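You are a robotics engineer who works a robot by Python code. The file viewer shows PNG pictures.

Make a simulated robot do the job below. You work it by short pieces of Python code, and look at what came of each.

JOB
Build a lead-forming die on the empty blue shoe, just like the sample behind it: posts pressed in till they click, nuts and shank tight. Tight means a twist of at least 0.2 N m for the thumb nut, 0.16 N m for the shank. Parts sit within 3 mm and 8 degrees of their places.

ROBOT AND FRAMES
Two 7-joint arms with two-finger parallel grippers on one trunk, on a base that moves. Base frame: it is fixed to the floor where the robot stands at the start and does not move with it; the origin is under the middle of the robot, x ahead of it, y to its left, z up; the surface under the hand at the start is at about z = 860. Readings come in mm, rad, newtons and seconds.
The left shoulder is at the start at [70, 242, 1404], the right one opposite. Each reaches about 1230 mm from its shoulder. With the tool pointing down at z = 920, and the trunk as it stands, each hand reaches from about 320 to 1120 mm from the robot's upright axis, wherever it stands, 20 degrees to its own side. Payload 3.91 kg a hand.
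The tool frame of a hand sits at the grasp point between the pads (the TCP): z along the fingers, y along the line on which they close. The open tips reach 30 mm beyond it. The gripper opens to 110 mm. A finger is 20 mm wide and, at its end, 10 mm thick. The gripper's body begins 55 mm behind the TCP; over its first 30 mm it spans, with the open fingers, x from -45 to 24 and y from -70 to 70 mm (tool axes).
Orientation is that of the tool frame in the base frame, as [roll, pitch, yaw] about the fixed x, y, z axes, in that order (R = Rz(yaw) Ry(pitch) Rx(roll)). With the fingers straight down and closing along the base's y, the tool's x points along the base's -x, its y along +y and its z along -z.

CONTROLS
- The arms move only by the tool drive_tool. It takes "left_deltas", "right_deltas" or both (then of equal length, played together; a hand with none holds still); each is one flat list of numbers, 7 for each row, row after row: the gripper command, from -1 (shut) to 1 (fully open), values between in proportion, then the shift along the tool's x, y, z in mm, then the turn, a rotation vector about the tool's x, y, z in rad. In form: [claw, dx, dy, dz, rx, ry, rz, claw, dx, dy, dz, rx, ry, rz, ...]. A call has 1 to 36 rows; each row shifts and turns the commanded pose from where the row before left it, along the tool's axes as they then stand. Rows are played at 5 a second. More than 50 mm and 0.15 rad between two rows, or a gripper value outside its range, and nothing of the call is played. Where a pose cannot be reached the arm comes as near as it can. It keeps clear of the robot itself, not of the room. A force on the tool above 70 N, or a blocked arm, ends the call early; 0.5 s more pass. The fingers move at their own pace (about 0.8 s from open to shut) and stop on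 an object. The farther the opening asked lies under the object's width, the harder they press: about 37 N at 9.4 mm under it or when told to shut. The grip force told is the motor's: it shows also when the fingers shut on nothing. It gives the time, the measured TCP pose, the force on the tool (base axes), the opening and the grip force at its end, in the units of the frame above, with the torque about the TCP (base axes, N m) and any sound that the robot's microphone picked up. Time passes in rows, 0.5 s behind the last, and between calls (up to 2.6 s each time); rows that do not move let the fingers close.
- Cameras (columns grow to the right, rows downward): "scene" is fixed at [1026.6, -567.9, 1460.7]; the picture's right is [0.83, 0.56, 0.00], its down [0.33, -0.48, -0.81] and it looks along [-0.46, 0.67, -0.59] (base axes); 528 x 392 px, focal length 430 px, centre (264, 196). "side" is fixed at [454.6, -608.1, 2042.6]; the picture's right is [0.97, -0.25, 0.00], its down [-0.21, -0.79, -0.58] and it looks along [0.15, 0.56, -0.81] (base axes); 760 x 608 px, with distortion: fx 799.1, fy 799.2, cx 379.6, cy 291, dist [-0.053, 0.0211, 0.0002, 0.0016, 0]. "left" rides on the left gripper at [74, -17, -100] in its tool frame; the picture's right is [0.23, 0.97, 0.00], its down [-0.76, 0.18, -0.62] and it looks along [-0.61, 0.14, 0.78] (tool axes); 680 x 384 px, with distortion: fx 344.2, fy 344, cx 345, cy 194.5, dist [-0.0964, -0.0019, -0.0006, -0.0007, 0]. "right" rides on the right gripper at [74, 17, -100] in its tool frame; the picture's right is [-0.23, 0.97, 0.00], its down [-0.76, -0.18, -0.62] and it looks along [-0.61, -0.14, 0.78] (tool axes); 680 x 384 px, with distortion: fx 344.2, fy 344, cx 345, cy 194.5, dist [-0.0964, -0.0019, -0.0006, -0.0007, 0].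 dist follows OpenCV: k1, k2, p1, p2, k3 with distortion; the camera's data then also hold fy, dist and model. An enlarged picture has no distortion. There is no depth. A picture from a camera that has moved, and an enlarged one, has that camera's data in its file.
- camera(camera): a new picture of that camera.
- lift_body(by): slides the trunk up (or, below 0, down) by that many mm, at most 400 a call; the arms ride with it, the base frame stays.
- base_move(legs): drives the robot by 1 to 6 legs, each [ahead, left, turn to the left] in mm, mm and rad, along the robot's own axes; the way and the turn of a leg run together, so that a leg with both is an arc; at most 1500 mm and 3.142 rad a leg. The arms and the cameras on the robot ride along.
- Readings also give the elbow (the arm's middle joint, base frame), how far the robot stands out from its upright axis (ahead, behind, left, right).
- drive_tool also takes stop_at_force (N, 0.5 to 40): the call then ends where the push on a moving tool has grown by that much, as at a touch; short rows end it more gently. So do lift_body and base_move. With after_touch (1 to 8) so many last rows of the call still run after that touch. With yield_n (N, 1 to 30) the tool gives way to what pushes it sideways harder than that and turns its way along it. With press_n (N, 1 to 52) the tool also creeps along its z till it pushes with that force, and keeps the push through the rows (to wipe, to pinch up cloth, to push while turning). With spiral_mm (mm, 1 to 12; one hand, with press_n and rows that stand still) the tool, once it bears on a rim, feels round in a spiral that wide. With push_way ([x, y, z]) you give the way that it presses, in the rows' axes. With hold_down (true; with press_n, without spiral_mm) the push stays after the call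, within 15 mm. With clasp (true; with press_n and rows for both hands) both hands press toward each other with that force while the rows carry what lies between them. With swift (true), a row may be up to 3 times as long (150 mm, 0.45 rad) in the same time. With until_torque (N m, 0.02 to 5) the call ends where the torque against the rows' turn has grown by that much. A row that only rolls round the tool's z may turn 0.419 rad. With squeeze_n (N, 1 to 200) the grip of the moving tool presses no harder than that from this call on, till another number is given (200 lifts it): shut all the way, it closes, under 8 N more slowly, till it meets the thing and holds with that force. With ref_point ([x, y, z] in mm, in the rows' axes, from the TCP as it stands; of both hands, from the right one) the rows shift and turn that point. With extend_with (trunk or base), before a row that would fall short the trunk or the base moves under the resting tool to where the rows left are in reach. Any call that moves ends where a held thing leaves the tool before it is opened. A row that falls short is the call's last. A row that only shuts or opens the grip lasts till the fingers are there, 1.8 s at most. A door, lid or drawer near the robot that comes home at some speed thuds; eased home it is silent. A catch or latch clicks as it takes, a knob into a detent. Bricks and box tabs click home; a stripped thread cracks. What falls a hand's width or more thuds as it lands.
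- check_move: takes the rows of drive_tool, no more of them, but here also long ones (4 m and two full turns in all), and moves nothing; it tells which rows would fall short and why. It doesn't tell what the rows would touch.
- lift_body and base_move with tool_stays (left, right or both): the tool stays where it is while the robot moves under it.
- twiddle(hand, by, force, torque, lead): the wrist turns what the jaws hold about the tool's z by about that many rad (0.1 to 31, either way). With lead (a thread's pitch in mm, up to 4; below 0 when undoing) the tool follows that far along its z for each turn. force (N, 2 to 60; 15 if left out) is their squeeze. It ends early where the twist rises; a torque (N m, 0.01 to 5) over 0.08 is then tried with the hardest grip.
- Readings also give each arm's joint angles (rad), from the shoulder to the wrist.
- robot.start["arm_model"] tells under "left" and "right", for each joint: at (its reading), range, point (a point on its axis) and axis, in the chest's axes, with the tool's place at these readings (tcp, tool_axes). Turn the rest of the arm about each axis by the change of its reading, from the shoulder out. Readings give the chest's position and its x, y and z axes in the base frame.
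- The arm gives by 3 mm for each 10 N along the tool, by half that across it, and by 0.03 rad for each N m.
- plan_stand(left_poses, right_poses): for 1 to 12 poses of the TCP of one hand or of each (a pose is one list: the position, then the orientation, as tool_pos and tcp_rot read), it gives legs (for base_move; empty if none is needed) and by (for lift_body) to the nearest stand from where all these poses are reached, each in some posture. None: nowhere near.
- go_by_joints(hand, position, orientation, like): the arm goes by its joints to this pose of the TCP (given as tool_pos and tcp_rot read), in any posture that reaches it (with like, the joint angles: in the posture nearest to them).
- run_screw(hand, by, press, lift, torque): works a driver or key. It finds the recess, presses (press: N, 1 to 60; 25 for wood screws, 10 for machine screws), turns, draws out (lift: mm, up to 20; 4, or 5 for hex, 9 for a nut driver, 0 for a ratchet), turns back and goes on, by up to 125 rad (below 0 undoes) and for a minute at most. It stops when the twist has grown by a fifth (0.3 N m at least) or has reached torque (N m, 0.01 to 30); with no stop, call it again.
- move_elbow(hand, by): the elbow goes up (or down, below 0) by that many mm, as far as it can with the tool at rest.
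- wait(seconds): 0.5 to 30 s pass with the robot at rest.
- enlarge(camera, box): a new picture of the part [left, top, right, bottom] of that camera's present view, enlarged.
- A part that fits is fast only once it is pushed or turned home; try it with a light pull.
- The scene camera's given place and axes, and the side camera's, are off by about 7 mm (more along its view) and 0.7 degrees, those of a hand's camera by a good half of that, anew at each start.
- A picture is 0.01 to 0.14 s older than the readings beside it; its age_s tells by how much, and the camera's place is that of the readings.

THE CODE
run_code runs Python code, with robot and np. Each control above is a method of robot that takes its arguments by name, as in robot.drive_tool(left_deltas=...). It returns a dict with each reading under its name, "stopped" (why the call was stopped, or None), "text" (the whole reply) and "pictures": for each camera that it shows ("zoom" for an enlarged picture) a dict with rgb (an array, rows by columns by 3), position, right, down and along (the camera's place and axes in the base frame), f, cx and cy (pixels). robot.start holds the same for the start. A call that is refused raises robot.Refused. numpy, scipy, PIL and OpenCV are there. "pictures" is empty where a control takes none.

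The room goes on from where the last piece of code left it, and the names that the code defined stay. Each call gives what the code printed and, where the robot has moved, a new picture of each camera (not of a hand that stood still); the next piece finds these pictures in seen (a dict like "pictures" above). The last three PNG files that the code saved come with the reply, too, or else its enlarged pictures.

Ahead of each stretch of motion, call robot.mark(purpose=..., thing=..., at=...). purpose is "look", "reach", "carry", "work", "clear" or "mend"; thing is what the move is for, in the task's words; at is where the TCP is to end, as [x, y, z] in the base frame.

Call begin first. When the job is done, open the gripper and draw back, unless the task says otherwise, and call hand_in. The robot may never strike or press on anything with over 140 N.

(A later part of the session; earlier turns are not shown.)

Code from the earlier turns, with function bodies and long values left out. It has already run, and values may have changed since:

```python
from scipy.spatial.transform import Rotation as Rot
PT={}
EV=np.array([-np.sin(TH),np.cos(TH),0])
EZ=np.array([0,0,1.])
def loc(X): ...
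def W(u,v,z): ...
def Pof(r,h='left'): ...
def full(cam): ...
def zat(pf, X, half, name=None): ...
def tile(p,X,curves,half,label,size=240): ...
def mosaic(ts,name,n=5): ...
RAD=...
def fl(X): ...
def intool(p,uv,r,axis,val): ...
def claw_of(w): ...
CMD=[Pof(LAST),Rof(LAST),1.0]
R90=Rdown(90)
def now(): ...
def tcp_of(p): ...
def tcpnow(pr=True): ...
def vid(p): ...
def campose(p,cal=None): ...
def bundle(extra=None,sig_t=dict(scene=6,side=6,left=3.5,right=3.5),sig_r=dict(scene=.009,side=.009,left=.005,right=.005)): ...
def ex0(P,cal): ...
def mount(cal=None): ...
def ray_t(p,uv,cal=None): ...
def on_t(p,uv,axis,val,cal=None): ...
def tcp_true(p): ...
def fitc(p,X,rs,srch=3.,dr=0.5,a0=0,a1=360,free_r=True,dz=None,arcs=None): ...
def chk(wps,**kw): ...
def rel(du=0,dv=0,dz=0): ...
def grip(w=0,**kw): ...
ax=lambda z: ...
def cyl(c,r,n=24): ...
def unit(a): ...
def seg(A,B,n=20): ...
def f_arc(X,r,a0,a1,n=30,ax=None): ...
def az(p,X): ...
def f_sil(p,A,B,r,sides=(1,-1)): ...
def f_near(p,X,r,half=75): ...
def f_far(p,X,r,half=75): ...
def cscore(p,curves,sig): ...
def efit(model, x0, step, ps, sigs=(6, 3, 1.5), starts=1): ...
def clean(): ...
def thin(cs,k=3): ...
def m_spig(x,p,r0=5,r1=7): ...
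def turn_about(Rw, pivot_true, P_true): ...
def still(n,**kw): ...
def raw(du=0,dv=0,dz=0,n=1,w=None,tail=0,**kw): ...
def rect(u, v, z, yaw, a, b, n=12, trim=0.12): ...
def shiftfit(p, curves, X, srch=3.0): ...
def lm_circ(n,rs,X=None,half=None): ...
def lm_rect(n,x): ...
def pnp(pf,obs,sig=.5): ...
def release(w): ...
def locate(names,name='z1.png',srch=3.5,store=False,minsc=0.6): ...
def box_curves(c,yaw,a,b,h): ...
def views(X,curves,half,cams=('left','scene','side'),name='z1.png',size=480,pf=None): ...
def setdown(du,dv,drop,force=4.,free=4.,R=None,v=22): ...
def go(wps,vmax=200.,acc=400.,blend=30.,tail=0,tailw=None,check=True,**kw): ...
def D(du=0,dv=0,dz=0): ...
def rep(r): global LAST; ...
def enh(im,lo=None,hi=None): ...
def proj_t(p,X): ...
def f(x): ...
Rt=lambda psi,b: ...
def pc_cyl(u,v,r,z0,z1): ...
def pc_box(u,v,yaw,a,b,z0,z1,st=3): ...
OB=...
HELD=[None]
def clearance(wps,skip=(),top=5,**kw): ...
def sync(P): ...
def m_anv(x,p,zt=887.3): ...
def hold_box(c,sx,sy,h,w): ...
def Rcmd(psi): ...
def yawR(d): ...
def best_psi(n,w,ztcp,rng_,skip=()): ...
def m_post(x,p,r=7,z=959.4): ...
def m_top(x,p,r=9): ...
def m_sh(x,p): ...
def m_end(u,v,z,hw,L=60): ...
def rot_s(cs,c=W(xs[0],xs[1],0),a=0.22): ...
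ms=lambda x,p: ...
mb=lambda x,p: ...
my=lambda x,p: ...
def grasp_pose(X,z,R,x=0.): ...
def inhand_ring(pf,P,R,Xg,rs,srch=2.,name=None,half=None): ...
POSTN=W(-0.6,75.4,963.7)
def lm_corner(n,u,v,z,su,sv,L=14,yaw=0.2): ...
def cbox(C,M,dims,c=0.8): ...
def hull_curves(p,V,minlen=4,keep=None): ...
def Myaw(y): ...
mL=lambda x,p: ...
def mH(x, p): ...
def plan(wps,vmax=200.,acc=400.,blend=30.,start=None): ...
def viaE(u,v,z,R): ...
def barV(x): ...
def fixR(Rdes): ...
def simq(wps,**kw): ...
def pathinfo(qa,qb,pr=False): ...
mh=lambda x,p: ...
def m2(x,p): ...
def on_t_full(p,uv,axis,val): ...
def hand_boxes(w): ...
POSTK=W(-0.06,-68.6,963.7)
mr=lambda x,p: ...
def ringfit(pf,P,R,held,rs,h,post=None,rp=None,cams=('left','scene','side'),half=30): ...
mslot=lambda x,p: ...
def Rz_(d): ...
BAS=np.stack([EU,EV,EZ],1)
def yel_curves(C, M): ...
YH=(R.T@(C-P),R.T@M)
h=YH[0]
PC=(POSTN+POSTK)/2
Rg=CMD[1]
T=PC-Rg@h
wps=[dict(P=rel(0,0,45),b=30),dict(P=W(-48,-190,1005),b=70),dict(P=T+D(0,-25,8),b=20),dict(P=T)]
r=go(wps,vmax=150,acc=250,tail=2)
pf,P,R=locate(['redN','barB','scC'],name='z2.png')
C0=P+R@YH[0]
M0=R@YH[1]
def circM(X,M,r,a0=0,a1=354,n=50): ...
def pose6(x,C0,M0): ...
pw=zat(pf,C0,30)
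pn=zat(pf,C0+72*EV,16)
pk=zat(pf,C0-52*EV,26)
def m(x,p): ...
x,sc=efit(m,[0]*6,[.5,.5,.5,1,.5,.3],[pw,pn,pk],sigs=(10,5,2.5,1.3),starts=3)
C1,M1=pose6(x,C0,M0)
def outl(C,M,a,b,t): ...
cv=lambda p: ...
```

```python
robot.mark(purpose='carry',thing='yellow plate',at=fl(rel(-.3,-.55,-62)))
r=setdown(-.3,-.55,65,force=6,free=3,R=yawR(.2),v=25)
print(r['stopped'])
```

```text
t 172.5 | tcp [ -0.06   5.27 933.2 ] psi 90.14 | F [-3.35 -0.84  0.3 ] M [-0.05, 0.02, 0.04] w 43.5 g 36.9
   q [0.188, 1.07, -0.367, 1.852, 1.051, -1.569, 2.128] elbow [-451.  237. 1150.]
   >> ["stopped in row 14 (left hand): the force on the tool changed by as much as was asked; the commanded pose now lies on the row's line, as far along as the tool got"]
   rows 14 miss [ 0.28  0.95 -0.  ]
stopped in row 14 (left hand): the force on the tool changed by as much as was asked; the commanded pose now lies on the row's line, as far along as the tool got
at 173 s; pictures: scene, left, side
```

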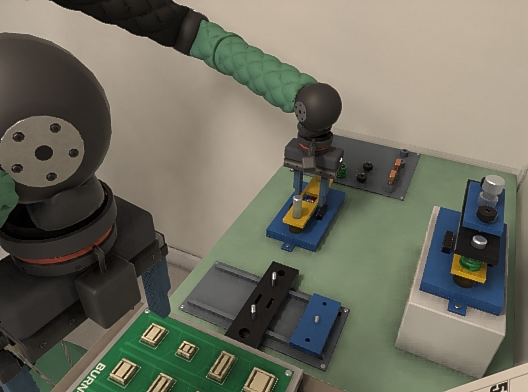

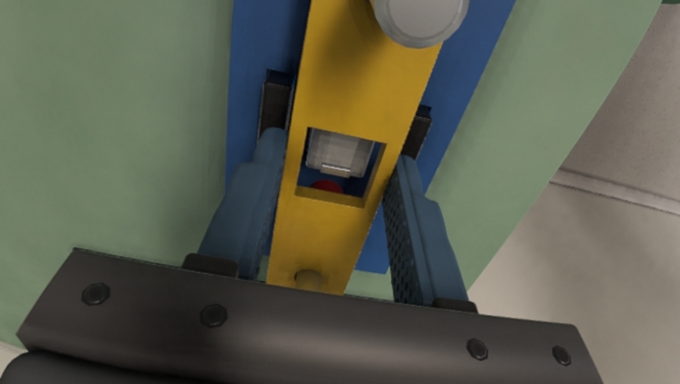

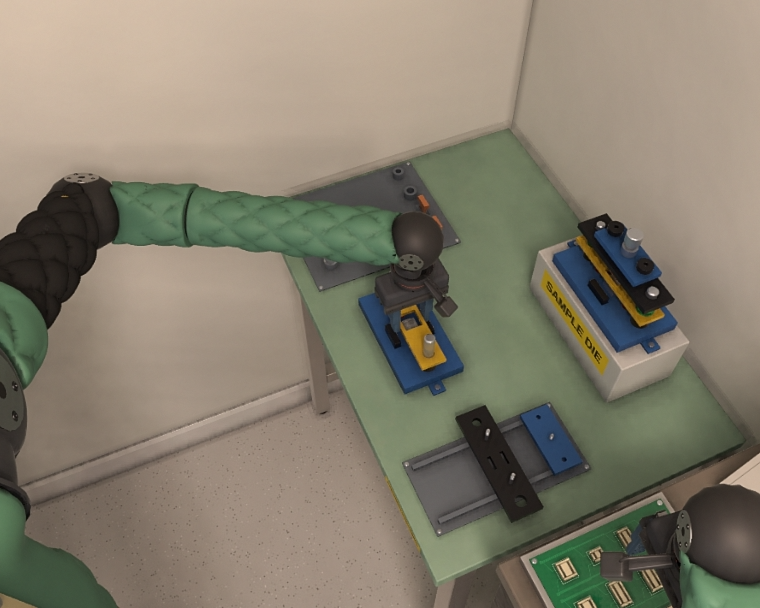

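```python
C0=W(-0.33,3.4,915.4);M0=Rz_(.2)@BAS
ps=[zat(full(c),C0-60*EV,48) for c in ('scene','side')]
def endc(C,M,a=43.8,b=188,t=8):
    e1,e2,e3=M.T;K=lambda i,v,z:C+e1*a/2*i+e2*v-e3*z
    return [seg(K(-.9,-b/2,0),K(.9,-b/2,0)),seg(K(-.9,-b/2,t),K(.9,-b/2,t)),seg(K(-1,-b/2+2,0),K(-1,-35,0)),seg(K(1,-b/2+2,0),K(1,-35,0))]
x,sc=efit(lambda x,p:endc(C0+D(*x[:3]),M0,t=x[3]),[0,0,0,8],[.5,.5,.5,.5],ps,sigs=(4,2,1.3));print(x,sc)
mosaic([tile(p,C0-60*EV,thin(endc(C0+D(*x[:3]),M0,t=x[3])),44,'',640) for p in ps],'z1.png');clean()
```

```text
[ 0.27  0.66 -7.58 -0.01] 1.4134330470949206
at 173 s; pictures: z1.png
```

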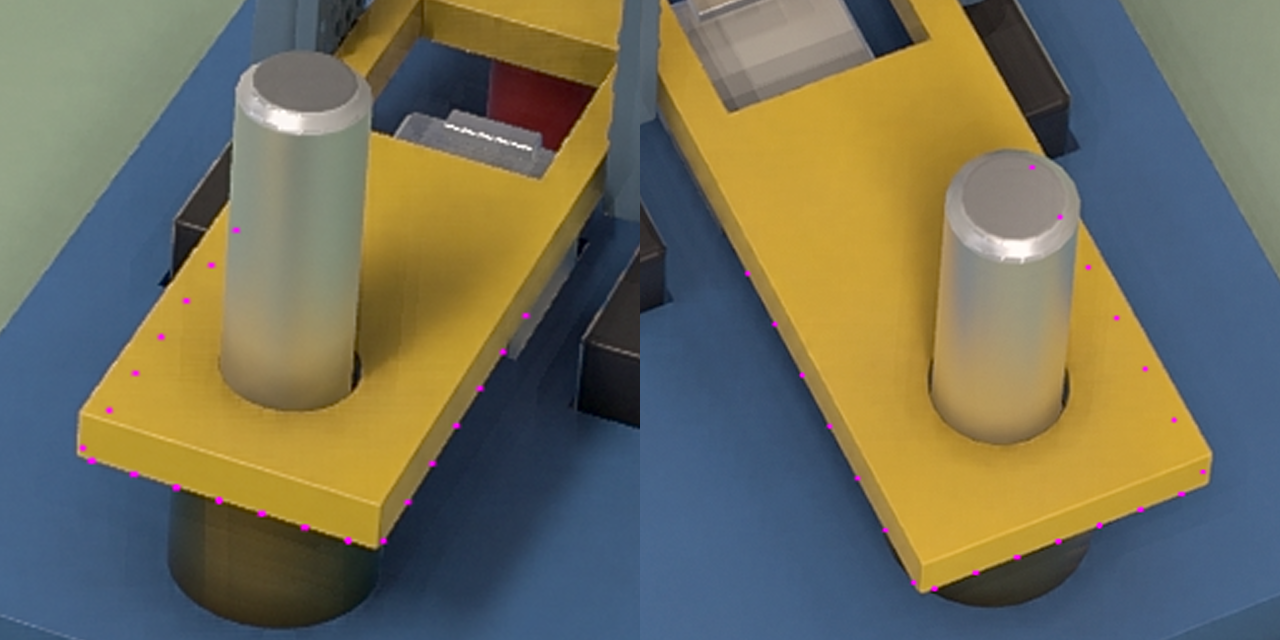

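```python
OB['yelP']=pc_box(-.33,3.4,.2,43.8,188,907.4,915.6);HELD[0]=None
for k in ['sprK','sprN','nut1','nut2','shank','pu1','pu2','ho1','ho2','holderN','holderK']:
    L=np.array([loc(x) for x in OB[k]]);print(k,L.min(0),L.max(0))
print(loc(PT['sprK']),loc(PT['sprN']))
best_psi('sprK',46,901,range(60,121,10))
```

```text
sprK [ -0.97 176.69 866.  ] [ 28.99 206.68 893.99]
sprN [-81.74 303.27 866.  ] [-55.78 329.25 894.  ]
nut1 [ 56.31 233.89 866.  ] [ 81.27 258.87 882.11]
nut2 [ 56.45 175.95 866.  ] [ 81.41 200.93 882.07]
shank [-82.56 192.11 866.  ] [-56.6  218.09 909.3 ]
pu1 [133.4 231.6 866. ] [143.4 261.6 908. ]
pu2 [133.5 173.6 866. ] [143.5 203.6 908. ]
ho1 [129.4 228.6 866. ] [147.4 264.6 882. ]
ho2 [129.5 170.6 866. ] [147.5 206.6 882. ]
holderN [127.33 351.63 866.  ] [149.27 373.57 881.15]
holderK [125.43 291.68 866.  ] [151.37 317.52 881.15]
[ 13.99 191.68 893.99] [-68.78 316.26 894.  ]
[(60, (9.4, 'nut2', 'tip')), (70, (8.0, 'nut2', 'tip')), (80, (9.2, 'nut2', 'tip')), (90, (9.5, 'nut2', 'tip')), (100, (8.2, 'nut2', 'tip')), (110, (8.6, 'nut2', 'tip')), (120, (11.6, 'nut2', 'tip'))]
at 173 s; pictures: none, as the robot has not moved
```

```python
def deltas(P0,R0,poses,claw):
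    rows=[];cl=np.broadcast_to(claw,len(poses))
    for (P,R),c in zip(poses,cl):
        rows+=[round(float(c),4),*(R0.T@(P-P0)),*Rot.from_matrix(R0.T@R).as_rotvec()];P0,R0=P,R
    return [float(x) for x in rows]
G=grasp_pose(PT['sprK'],900,R90);print(loc(G))
Hv=G+30*EZ
old=CMD[2];CMD[2]=claw_of(56)
wps=[dict(P=rel(0,6,32),b=25),dict(P=W(4,120,972),R=R90,b=50),dict(P=Hv+D(0,-5,18),w=46,b=20),dict(P=Hv)]
o=clearance(wps,vmax=180,acc=350,top=6);CMD[2]=old
assert o[0][1][0]>4
robot.mark(purpose='clear',thing='yellow plate',at=fl(rel(0,6,32)))
release(56)
robot.mark(purpose='reach',thing='large green spring',at=fl(G))
r=go(wps,vmax=180,acc=350,tail=1);assert not r['stopped']
pf,P,R=locate(['sprK','sprN','nut1','nut2','c2','c3','scA','scB','scC','scD','holderK','holderN'])
```

```text
[ 14.36 191.68 900.  ]
clear: [(('yelP', 'tip'), (6.0, [-0.0, 8.0, 945.0])), (('sprK', 'tip'), (9.7, [14.0, 192.0, 930.0])), (('postN', 'tip'), (17.4, [3.0, 87.0, 969.0])), (('barB', 'tip'), (17.5, [-0.0, 6.0, 941.0])), (('postN', 'finger'), (17.7, [3.0, 87.0, 969.0])), (('barA', 'tip'), (17.7, [-0.0, 6.0, 941.0]))]
t 173.6 | tcp [  0.14   5.24 933.2 ] psi 90.31 | F [0.01 0.81 0.5 ] M [0.01, -0.01, 0.0] w 56.4 g 0.1
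   q [0.185, 1.07, -0.361, 1.852, 1.052, -1.566, 2.131] elbow [-451.  237. 1150.]
t 176.6 | tcp [ 13.75 192.39 931.2 ] psi 89.80 | F [-0.01 -0.1   0.3 ] M [0.01, -0.01, 0.01] w 46.2 g 0.1
   q [0.061, 1.211, -0.227, 1.606, 1.199, -1.417, 1.817] elbow [-483.  277. 1214.]
   rows 11 miss [-0.61  0.7   1.2 ]
sprN out; nut1 weak; c2 out; c3 out; scA out; scB out; holderN out;   sprK res [-0.09 -0.03];  nut2 res [ 0.07 -0.09];  scC res [0.01 0.07];  scD res [-0.03  0.03];  holderK res [ 0.45 -0.03];
true tcp [ 14.15 192.74 933.08] psi 89.68 lean [ 0.63 -0.5 ] off cmd [-0.21  1.06  3.08]
at 177 s; pictures: scene, left, side, z1.png
```

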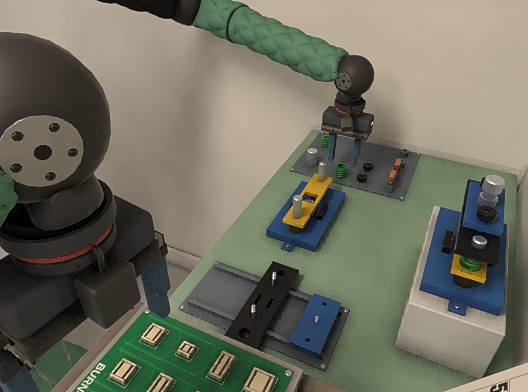

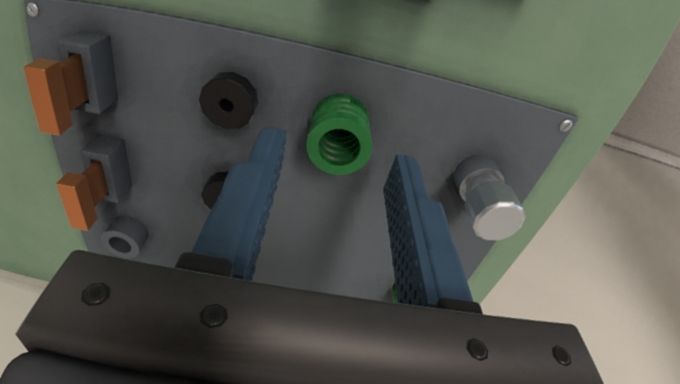

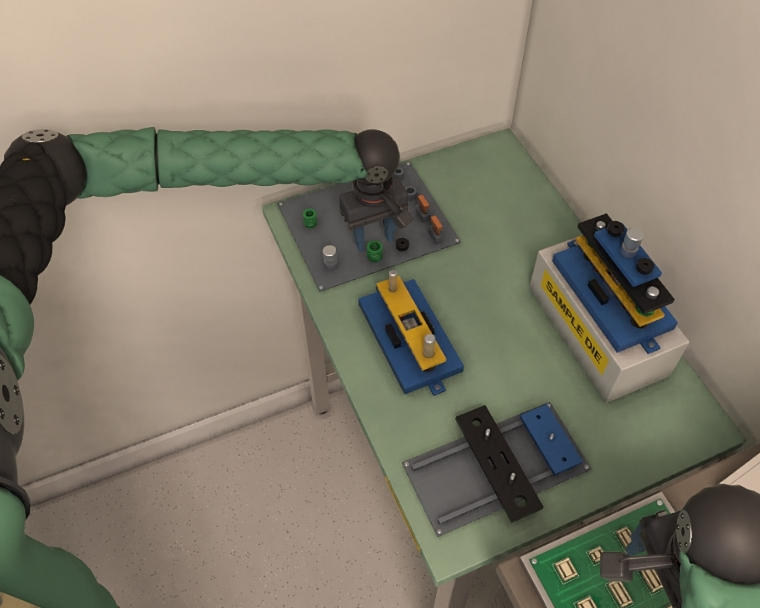

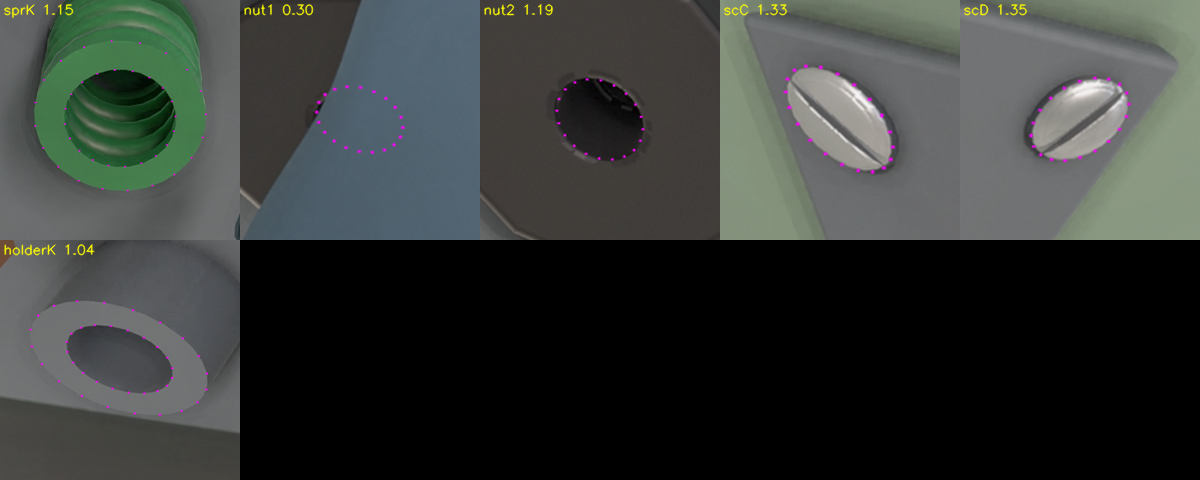

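```python
PU={}
PU['a2']=zat(pf,W(138.5,188.6,890),36);PU['a1']=zat(pf,W(138.4,246.6,890),36);PU['sh']=zat(pf,W(-69.6,205.1,888),36);PU['n2']=zat(pf,W(69,188.5,876),24)
for c in('scene','side'):
    f=full(c);PU[c+'2']=zat(f,W(138.5,188.6,890),36);PU[c+'1']=zat(f,W(138.4,246.6,890),36)
mosaic([tile(PU['a2'],W(138.5,188.6,890),[],34,'pu2',520),tile(PU['a1'],W(138.4,246.6,890),[],34,'pu1',520),tile(PU['sh'],W(-69.6,205.1,888),[],34,'shank',520),
 tile(PU['scene2'],W(138.5,188.6,890),[],34,'pu2',520),tile(PU['side2'],W(138.5,188.6,890),[],34,'pu2',520),tile(PU['n2'],W(69,188.5,876),[],22,'nut2',520)],'z1.png',n=3)
```

```text
at 177 s; pictures: z1.png
```

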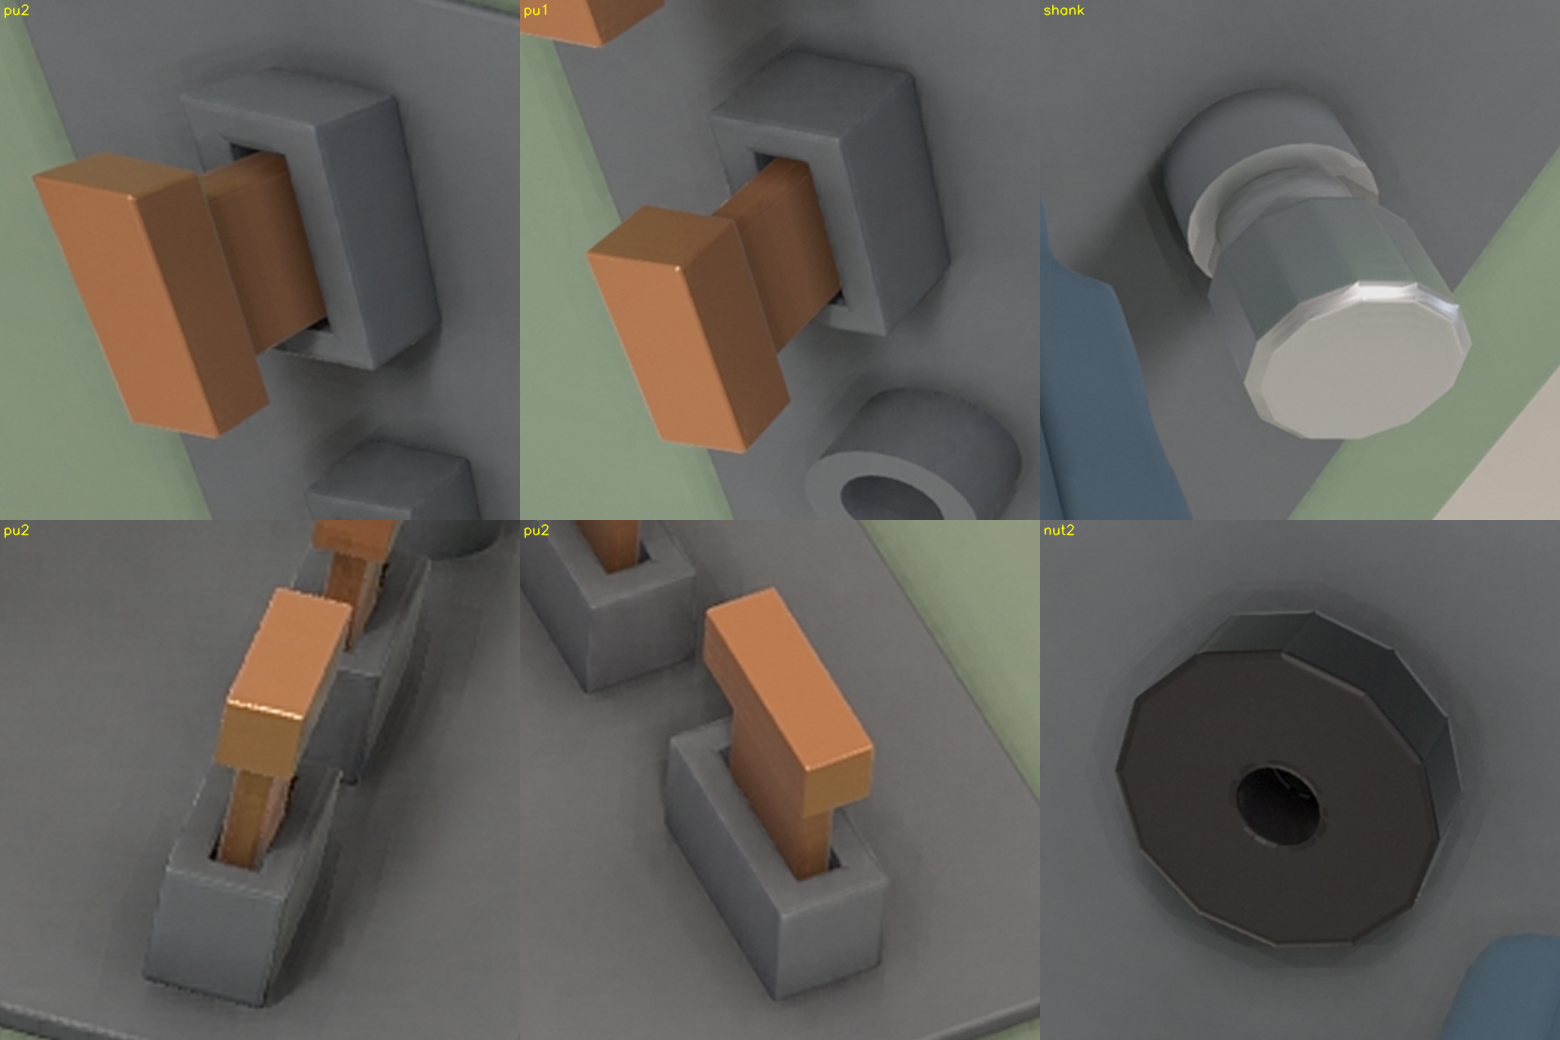

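```python
sync(P-1.2*EZ)
r=go([dict(P=G)],vmax=90,acc=300);assert not r['stopped']
r=grip(0)
pf,P,R=locate(['nut2','scC','scD','holderK','sprK'],name=None)
held,X=inhand_ring(pf,P,R,PT['sprK'],RAD['sprK'],name='z1.png')
```

```text
t 177.8 | tcp [ 15.97 190.96 899.  ] psi 89.80 | F [-0.88 -0.48  0.  ] M [-0.05, 0.0, -0.01] w 46.2 g 0.1
   q [0.072, 1.171, -0.253, 1.569, 1.164, -1.396, 1.799] elbow [-480.  267. 1195.]
   rows 4 miss [ 1.61 -0.72 -1.  ]
t 178.8 | tcp [ 15.6  190.51 898.7 ] psi 89.74 | F [0.03 0.2  0.7 ] M [0.0, -0.02, -0.01] w 28.3 g 37.1
   q [0.079, 1.171, -0.258, 1.569, 1.159, -1.405, 1.803] elbow [-482.  269. 1192.]
scC out; holderK out;   nut2 res [-0.13 -0.1 ];  scD res [-0.01 -0.02];  sprK res [0.58 0.25];
true tcp [ 14.82 190.46 901.56] psi 89.50 lean [0.56 0.23] off cmd [ 0.46 -1.22  1.56]
ring [ 14.58 191.87 893.99] in tool [-1.37  0.33  7.57] sc 1.05
at 179 s; pictures: scene, left, side, z1.png
```

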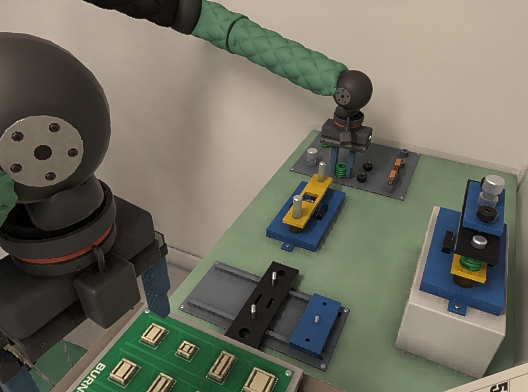

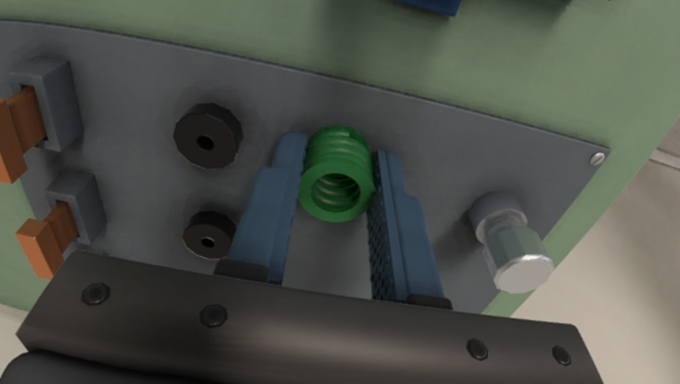

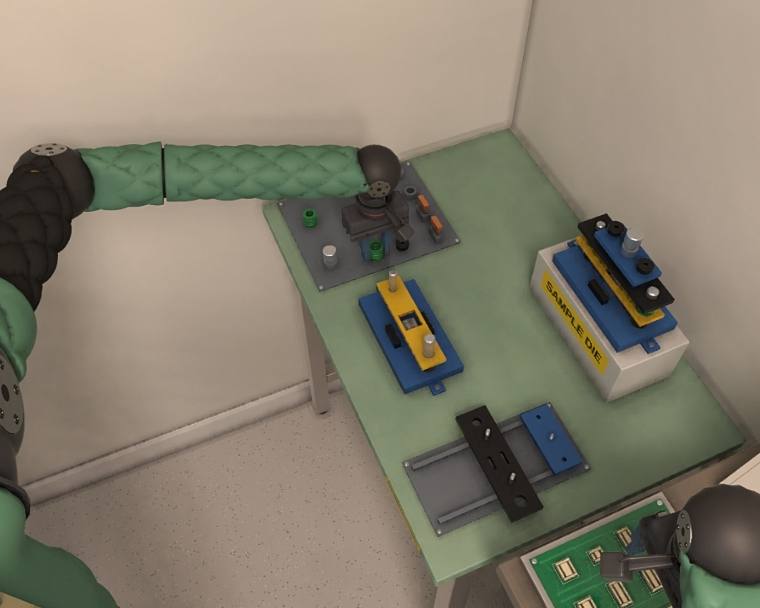

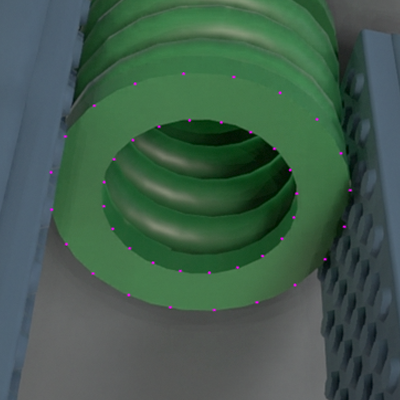

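```python
PU['b2']=zat(pf,W(138.5,188.6,890),36);PU['b1']=zat(pf,W(138.4,246.6,890),36);PU['shb']=zat(pf,W(-69.6,205.1,888),36)
OB.pop('sprK');hold_box(held,30,30,28.2,28.3)
sync(P-1*EZ)
T=POSTK+D(-.1,0,8+28.2)-R90@held;print(loc(T))
wps=[dict(P=rel(0,-3,45),b=30),dict(P=W(8,125,1014),b=60),dict(P=T+D(0,22,6),R=R90,b=15),dict(P=T)]
o=clearance(wps,vmax=160,acc=280,top=4,skip=('tray','table'));assert o[0][1][0]>5
robot.mark(purpose='carry',thing='large green spring',at=fl(T-56*EZ))
r=go(wps,vmax=160,acc=280,tail=2);assert not r['stopped']
pf,P,R=locate(['c1','c4','barA','barB','postNt','c2','c3'],name='z2.png')
held,B=ringfit(pf,P,R,held,RAD['sprK'],28,POSTK,9);print(held,loc(B)-loc(POSTK))
```

```text
[   0.17  -69.97 1007.47]
clear: [(('postK', 'held'), (7.9, [0.0, -70.0, 1007.0])), (('postN', 'held'), (10.9, [7.0, 100.0, 1010.0])), (('postK', 'tip'), (14.5, [0.0, -70.0, 1007.0])), (('nut2', 'tip'), (17.5, [15.0, 190.0, 911.0]))]
t 182.1 | tcp [  -0.96  -69.96 1005.1 ] psi 89.74 | F [-0.74  0.51 -0.3 ] M [-0.01, 0.0, 0.0] w 28.3 g 37.4
   q [0.309, 1.021, -0.396, 1.972, 1.068, -1.728, 2.255] elbow [-414.  218. 1136.]
   rows 16 miss [-1.13  0.02 -2.37]
barA weak; barB weak; postNt out; c3 weak;   c1 res [ 0.08 -0.08];  c4 res [-0.16 -0.02];  c2 res [0.04 0.1 ];
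true tcp [  -0.72  -69.93 1006.82] psi 89.70 lean [ 0.18 -0.23] off cmd [-0.89  0.04 -0.65]
3-view shift [-0.01 -0.54  0.76] sc 1.00 bottom [ -0.94 -69.24 972.  ]
[-0.82  0.33  6.81] [-0.88 -0.64  8.3 ]
at 182 s; pictures: scene, left, side, z2.png, z1.png
```

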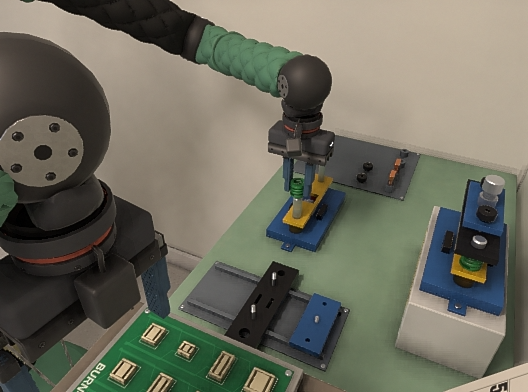

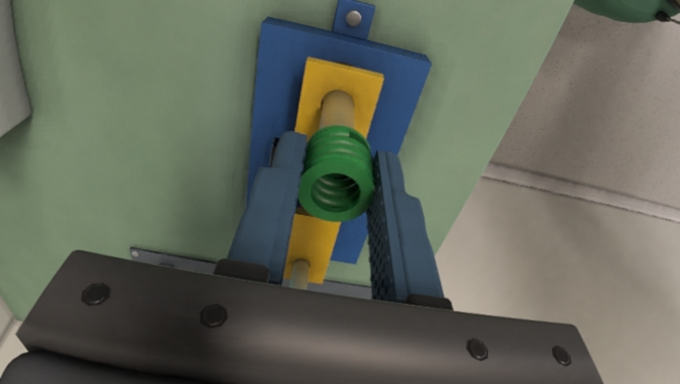

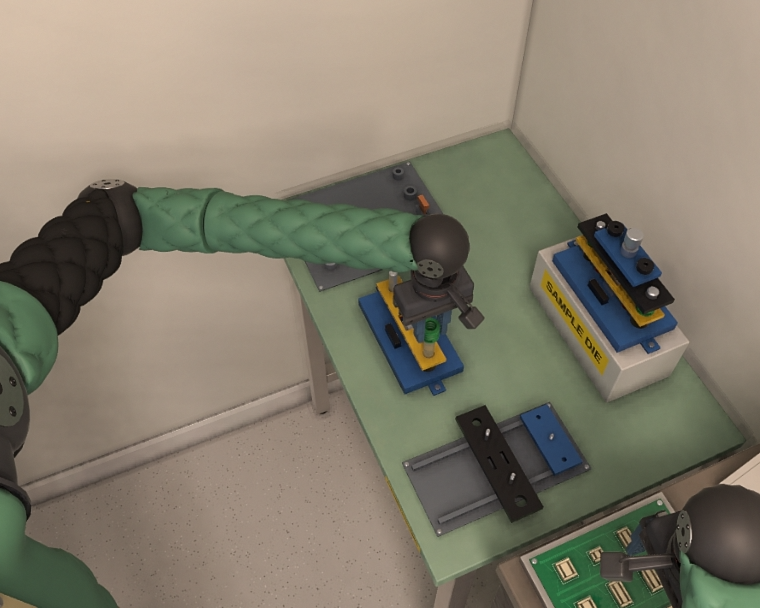

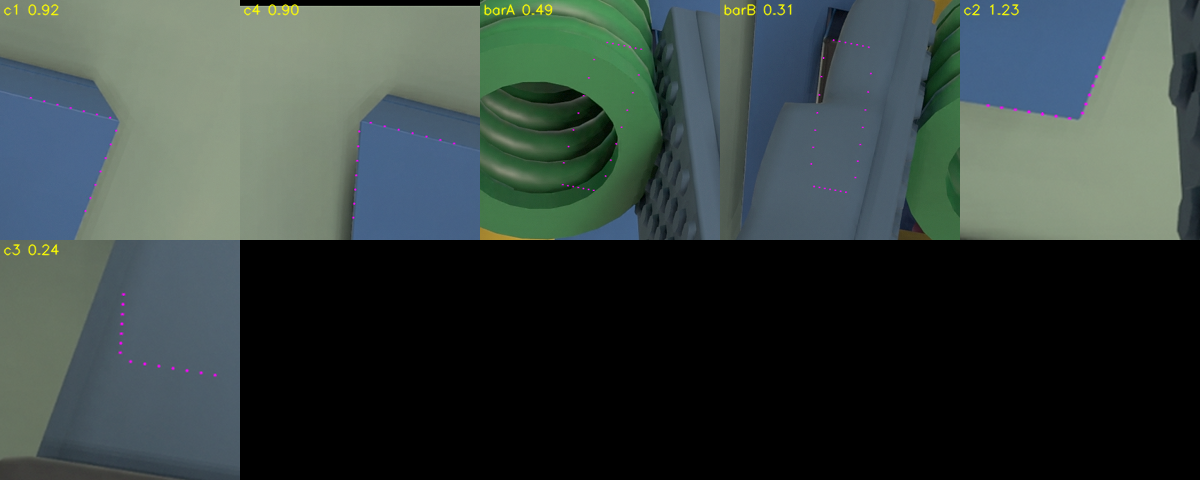

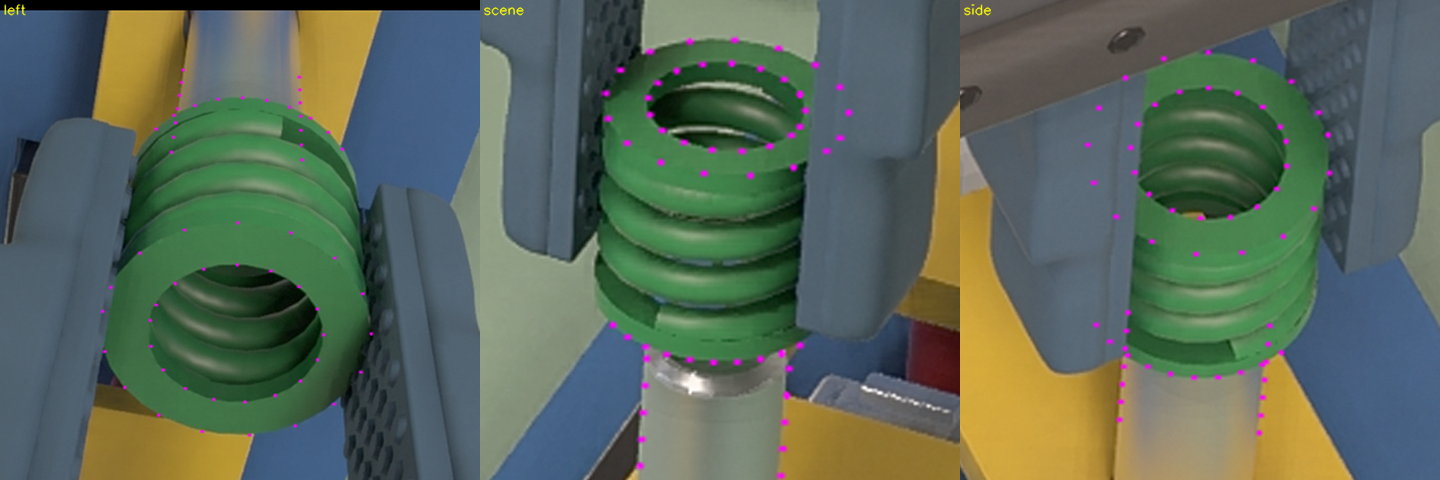

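```python
z0=Pof(LAST)[2]
r=setdown(.6,.55,60,force=5,free=4,v=25)
print('travel',z0-Pof(r)[2])
```

```text
t 185.4 | tcp [  0.15 -69.21 950.4 ] psi 89.74 | F [-0.35 -0.35  0.9 ] M [0.01, -0.02, -0.01] w 28.3 g 36.8
   q [0.269, 0.99, -0.424, 1.918, 1.007, -1.656, 2.224] elbow [-425.  211. 1121.]
   >> ["stopped in row 13 (left hand): the force on the tool changed by as much as was asked; the commanded pose now lies on the row's line, as far along as the tool got"]
   rows 13 miss [-0.62  0.22 -0.  ]
travel 54.700000000000045
at 185 s; pictures: scene, left, side
```

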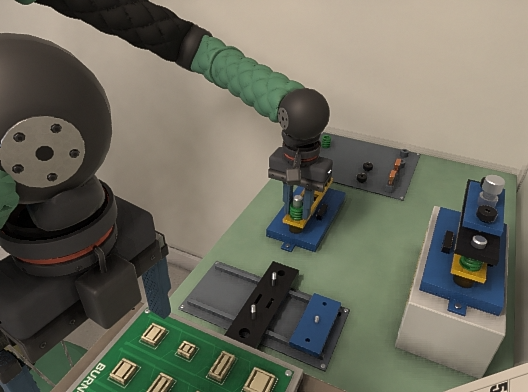

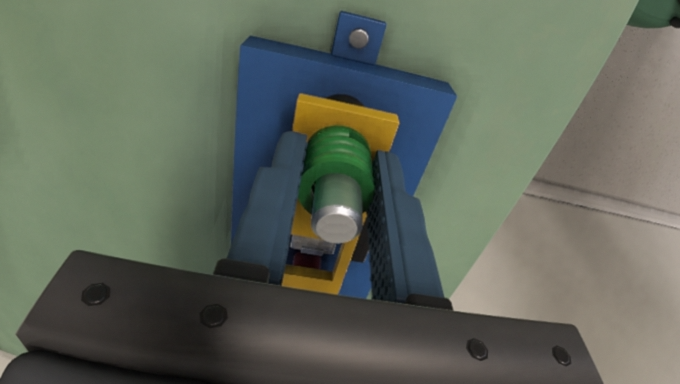

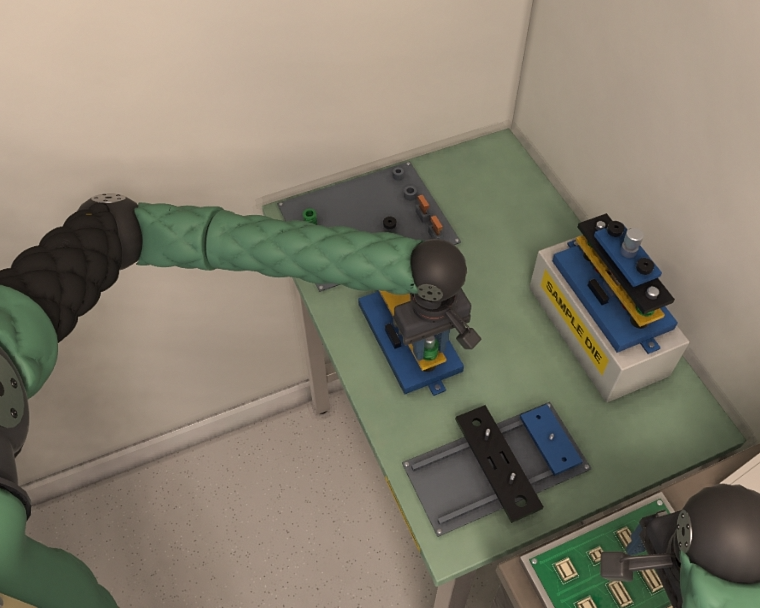

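```python
pf,P,R=locate(['c1','c4','postKt'],name=None)
held2,B=ringfit(pf,P,R,held,RAD['sprK'],28,POSTK,9);print(held2,loc(B))
```

```text
c1 res [0.06 0.01];  c4 res [-0.07 -0.03];  postKt res [-0.01 -0.01];
true tcp [  0.94 -68.83 950.71] psi 89.70 lean [ 0.14 -0.26] off cmd [0.17 0.59 0.31]
3-view shift [-0.03 -0.17  0.14] sc 0.77 bottom [  0.67 -68.33 916.03]
[-0.66  0.36  6.67] [  0.67 -68.33 916.03]
at 185 s; pictures: z1.png
```

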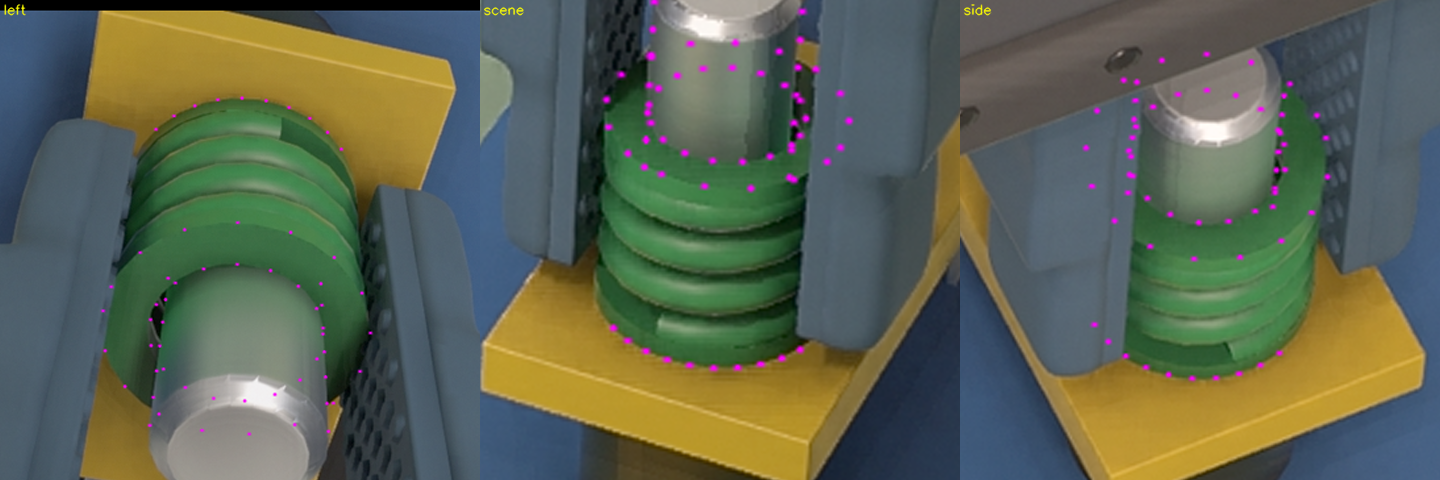

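```python
OB['sprKP']=pc_cyl(0,-68.6,15,916,944);HELD[0]=None
G=grasp_pose(PT['sprN'],900,R90);print(loc(G))
Hv=G+30*EZ
old=CMD[2];CMD[2]=claw_of(44)
wps=[dict(P=rel(0,2,52),b=28),dict(P=W(-30,120,1008),R=R90,b=70),dict(P=Hv+D(1,-12,30),w=42,b=30),dict(P=Hv)]
o=clearance(wps,vmax=220,acc=380,top=6);CMD[2]=old
assert o[0][1][0]>4
simq(wps)
robot.mark(purpose='clear',thing='large green spring',at=fl(rel(0,2,52)))
release(44)
robot.mark(purpose='reach',thing='small green spring',at=fl(G))
r=go(wps,vmax=220,acc=380,tail=1);assert not r['stopped']
pf,P,R=locate(['sprN','nut1','nut2','scA','scB','scD','holderK','holderN'])
```

```text
[-68.41 316.26 900.  ]
clear: [(('sprKP', 'tip'), (6.3, [1.0, -69.0, 968.0])), (('yelP', 'tip'), (9.1, [1.0, -69.0, 955.0])), (('sprN', 'tip'), (9.7, [-68.0, 316.0, 930.0])), (('sprKP', 'finger'), (10.7, [1.0, -69.0, 955.0])), (('postN', 'tip'), (11.6, [-26.0, 95.0, 1005.0])), (('postK', 'tip'), (12.2, [1.0, -69.0, 955.0]))]
3 [ 0.26  1.07 -0.35  1.93  1.1  -1.69  2.19] 0.0 [-430.  241. 1152.]
7 [-0.08  1.26 -0.06  1.83  1.23 -1.51  1.98] 0.0 [-504.  296. 1232.]
11 [-0.37  1.21  0.25  1.64  1.23 -1.46  1.68] 0.0 [-558.  300. 1223.]
14 [-0.35  1.19  0.22  1.54  1.22 -1.41  1.6 ] 0.0 [-560.  296. 1212.]
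t 186.0 | tcp [ -0.02 -68.98 950.5 ] psi 89.74 | F [-0.13  0.52  0.5 ] M [0.01, 0.01, -0.03] w 44.4 g 0.0
   q [0.269, 0.99, -0.424, 1.916, 1.009, -1.656, 2.222] elbow [-424.  210. 1123.]
t 189.4 | tcp [-69.3  317.14 929.  ] psi 90.14 | F [-0.24 -0.98  0.2 ] M [0.0, 0.04, 0.01] w 42.6 g 0.0
   q [-0.482, 1.306, 0.213, 1.56, 1.323, -1.281, 1.641] elbow [-558.  306. 1271.]
   rows 16 miss [-0.89  0.88 -1.  ]
nut1 out; nut2 weak; scB out; scD out; holderK out; holderN out;   sprN res [-0.04 -0.02];  scA res [0.03 0.02];
true tcp [-68.25 317.21 930.54] psi 90.16 lean [ 0.24 -0.02] off cmd [0.16 0.95 0.54]
at 189 s; pictures: scene, left, side, z1.png
```

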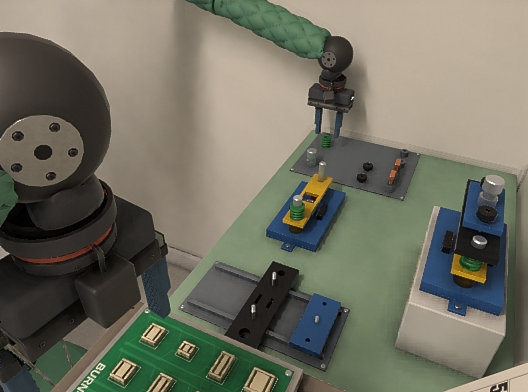

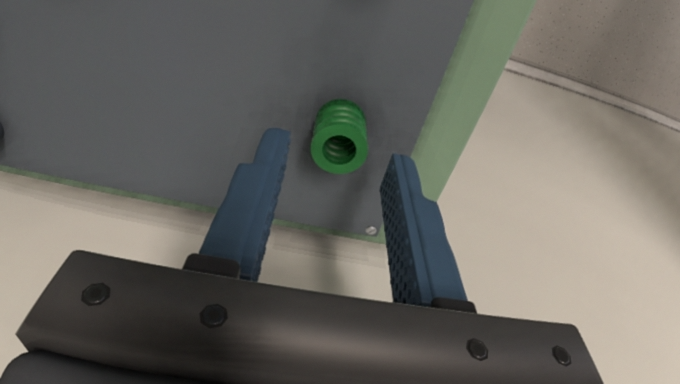

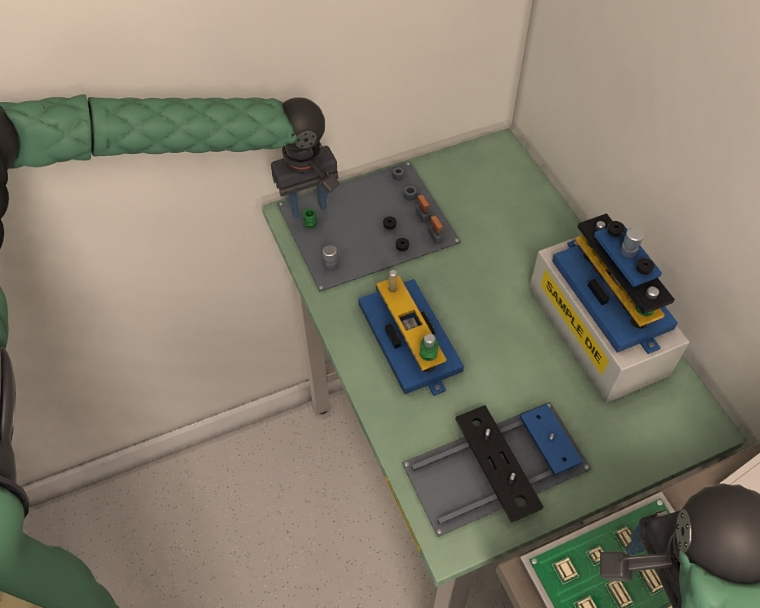

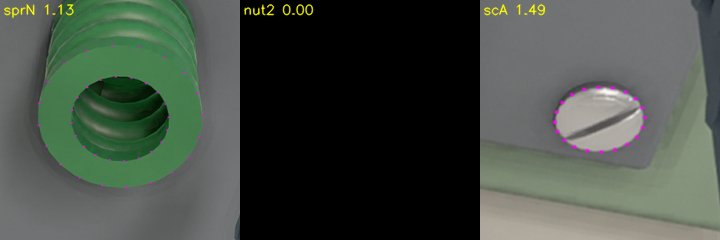

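```python
sync(P)
r=go([dict(P=G+D(0,.3,0))],vmax=90,acc=300);assert not r['stopped']
r=grip(0)
pf,P,R=locate(['scA','sprN'],name=None)
held,X=inhand_ring(pf,P,R,PT['sprN'],RAD['sprN'],name='z1.png')
```

```text
t 191.3 | tcp [-67.96 315.93 899.2 ] psi 89.91 | F [-0.27  0.24  0.2 ] M [0.01, 0.02, -0.01] w 42.6 g 0.0
   q [-0.408, 1.295, 0.103, 1.527, 1.314, -1.241, 1.635] elbow [-549.  308. 1263.]
   rows 4 miss [ 0.45 -0.62 -0.8 ]
t 192.0 | tcp [-67.9  315.62 899.5 ] psi 89.80 | F [ 0.41 -0.66  1.7 ] M [-0.01, -0.02, 0.02] w 24.6 g 37.6
   q [-0.405, 1.295, 0.101, 1.525, 1.316, -1.243, 1.632] elbow [-550.  304. 1263.]
scA weak;   sprN res [ 0. -0.];
true tcp [-68.59 315.98 899.97] psi 89.89 lean [0.1  0.03] off cmd [-0.18 -0.58 -0.03]
ring [-68.77 316.24 894.  ] in tool [-0.26  0.19  5.97] sc 1.01
at 192 s; pictures: scene, left, side, z1.png
```

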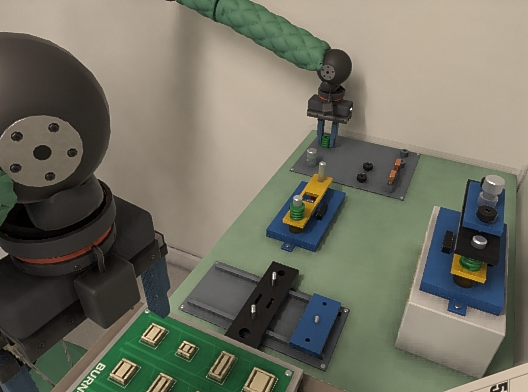

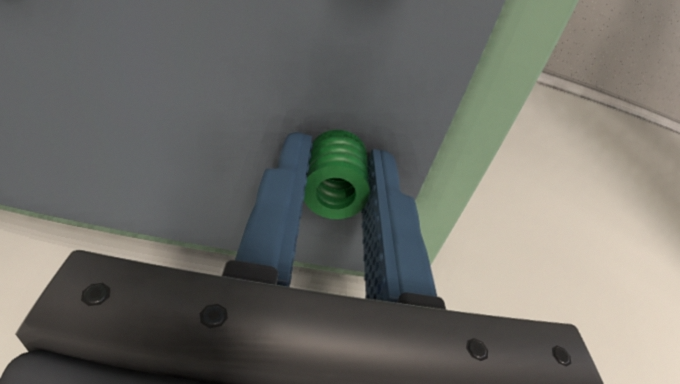

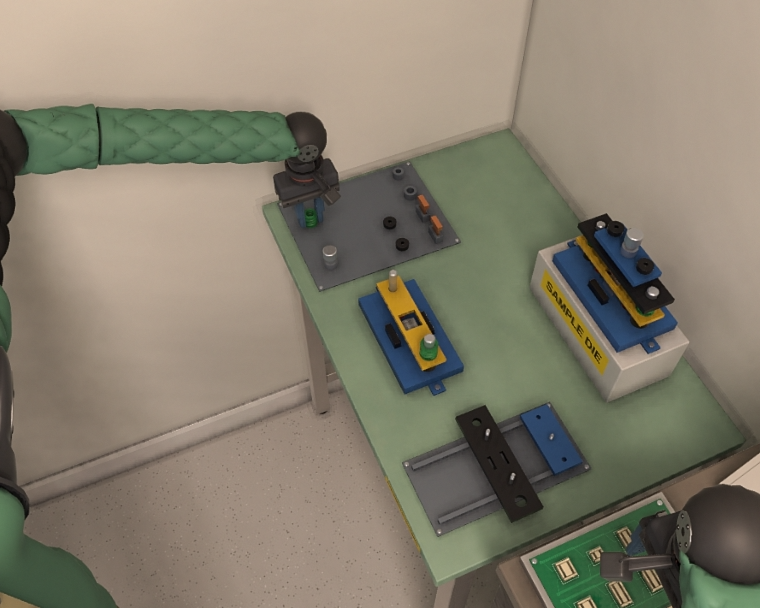

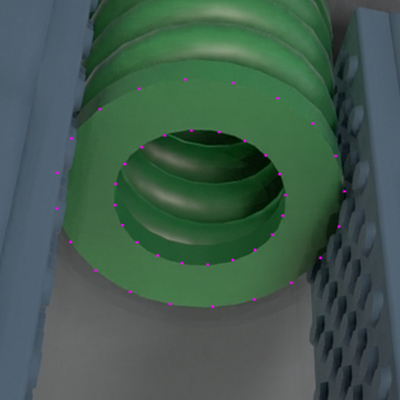

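```python
OB.pop('sprN');hold_box(held,26,26,28.2,24.6)
sync(P)
T=POSTN+D(0,0,8+28.2)-R90@held;print(loc(T))
wps=[dict(P=rel(2,-3,28),b=22),dict(P=W(-22,215,975),b=60),dict(P=T+D(-1,32,7),R=R90,b=22),dict(P=T)]
o=clearance(wps,vmax=160,acc=280,top=4,skip=('tray','table'));assert o[0][1][0]>5
robot.mark(purpose='carry',thing='small green spring',at=fl(T-56*EZ))
r=go(wps,vmax=160,acc=280,tail=2);assert not r['stopped']
pf,P,R=locate(['c2','c3','scC','scD','nut2','nut1','holderK','holderN'],name='z2.png')
held,B=ringfit(pf,P,R,held,RAD['sprN'],28,POSTN,7);print(held,loc(B)-loc(POSTN))
```

```text
[  -0.41   75.14 1005.87]
clear: [(('postN', 'held'), (7.9, [-0.0, 75.0, 1006.0])), (('postN', 'tip'), (13.2, [-0.0, 75.0, 1006.0])), (('shank', 'held'), (26.4, [-34.0, 240.0, 963.0])), (('shank', 'tip'), (27.7, [-34.0, 240.0, 963.0]))]
t 195.1 | tcp [  -2.99   76.19 1005.  ] psi 89.80 | F [0.28 0.57 0.1 ] M [0.01, 0.0, 0.01] w 24.6 g 37.3
   q [0.112, 1.187, -0.209, 1.854, 1.173, -1.588, 2.046] elbow [-471.  271. 1204.]
   rows 15 miss [-2.58  1.05 -0.87]
holderK out; holderN out;   c2 res [-0.41 -0.16];  c3 res [-0.19 -0.19];  scC res [-0.11  0.31];  scD res [-0.04 -0.01];  nut2 res [ 0.2  -0.08];  nut1 res [0.27 0.05];
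true tcp [  -1.95   76.19 1005.66] psi 89.75 lean [ 0.46 -0.22] off cmd [-1.54  1.05 -0.21]
3-view shift [ 0.11  0.47 -0.7 ] sc 0.91 bottom [ -1.75  76.79 970.98]
[-0.73  0.09  6.68] [-1.15  1.39  7.28]
at 195 s; pictures: scene, left, side, z2.png, z1.png
```

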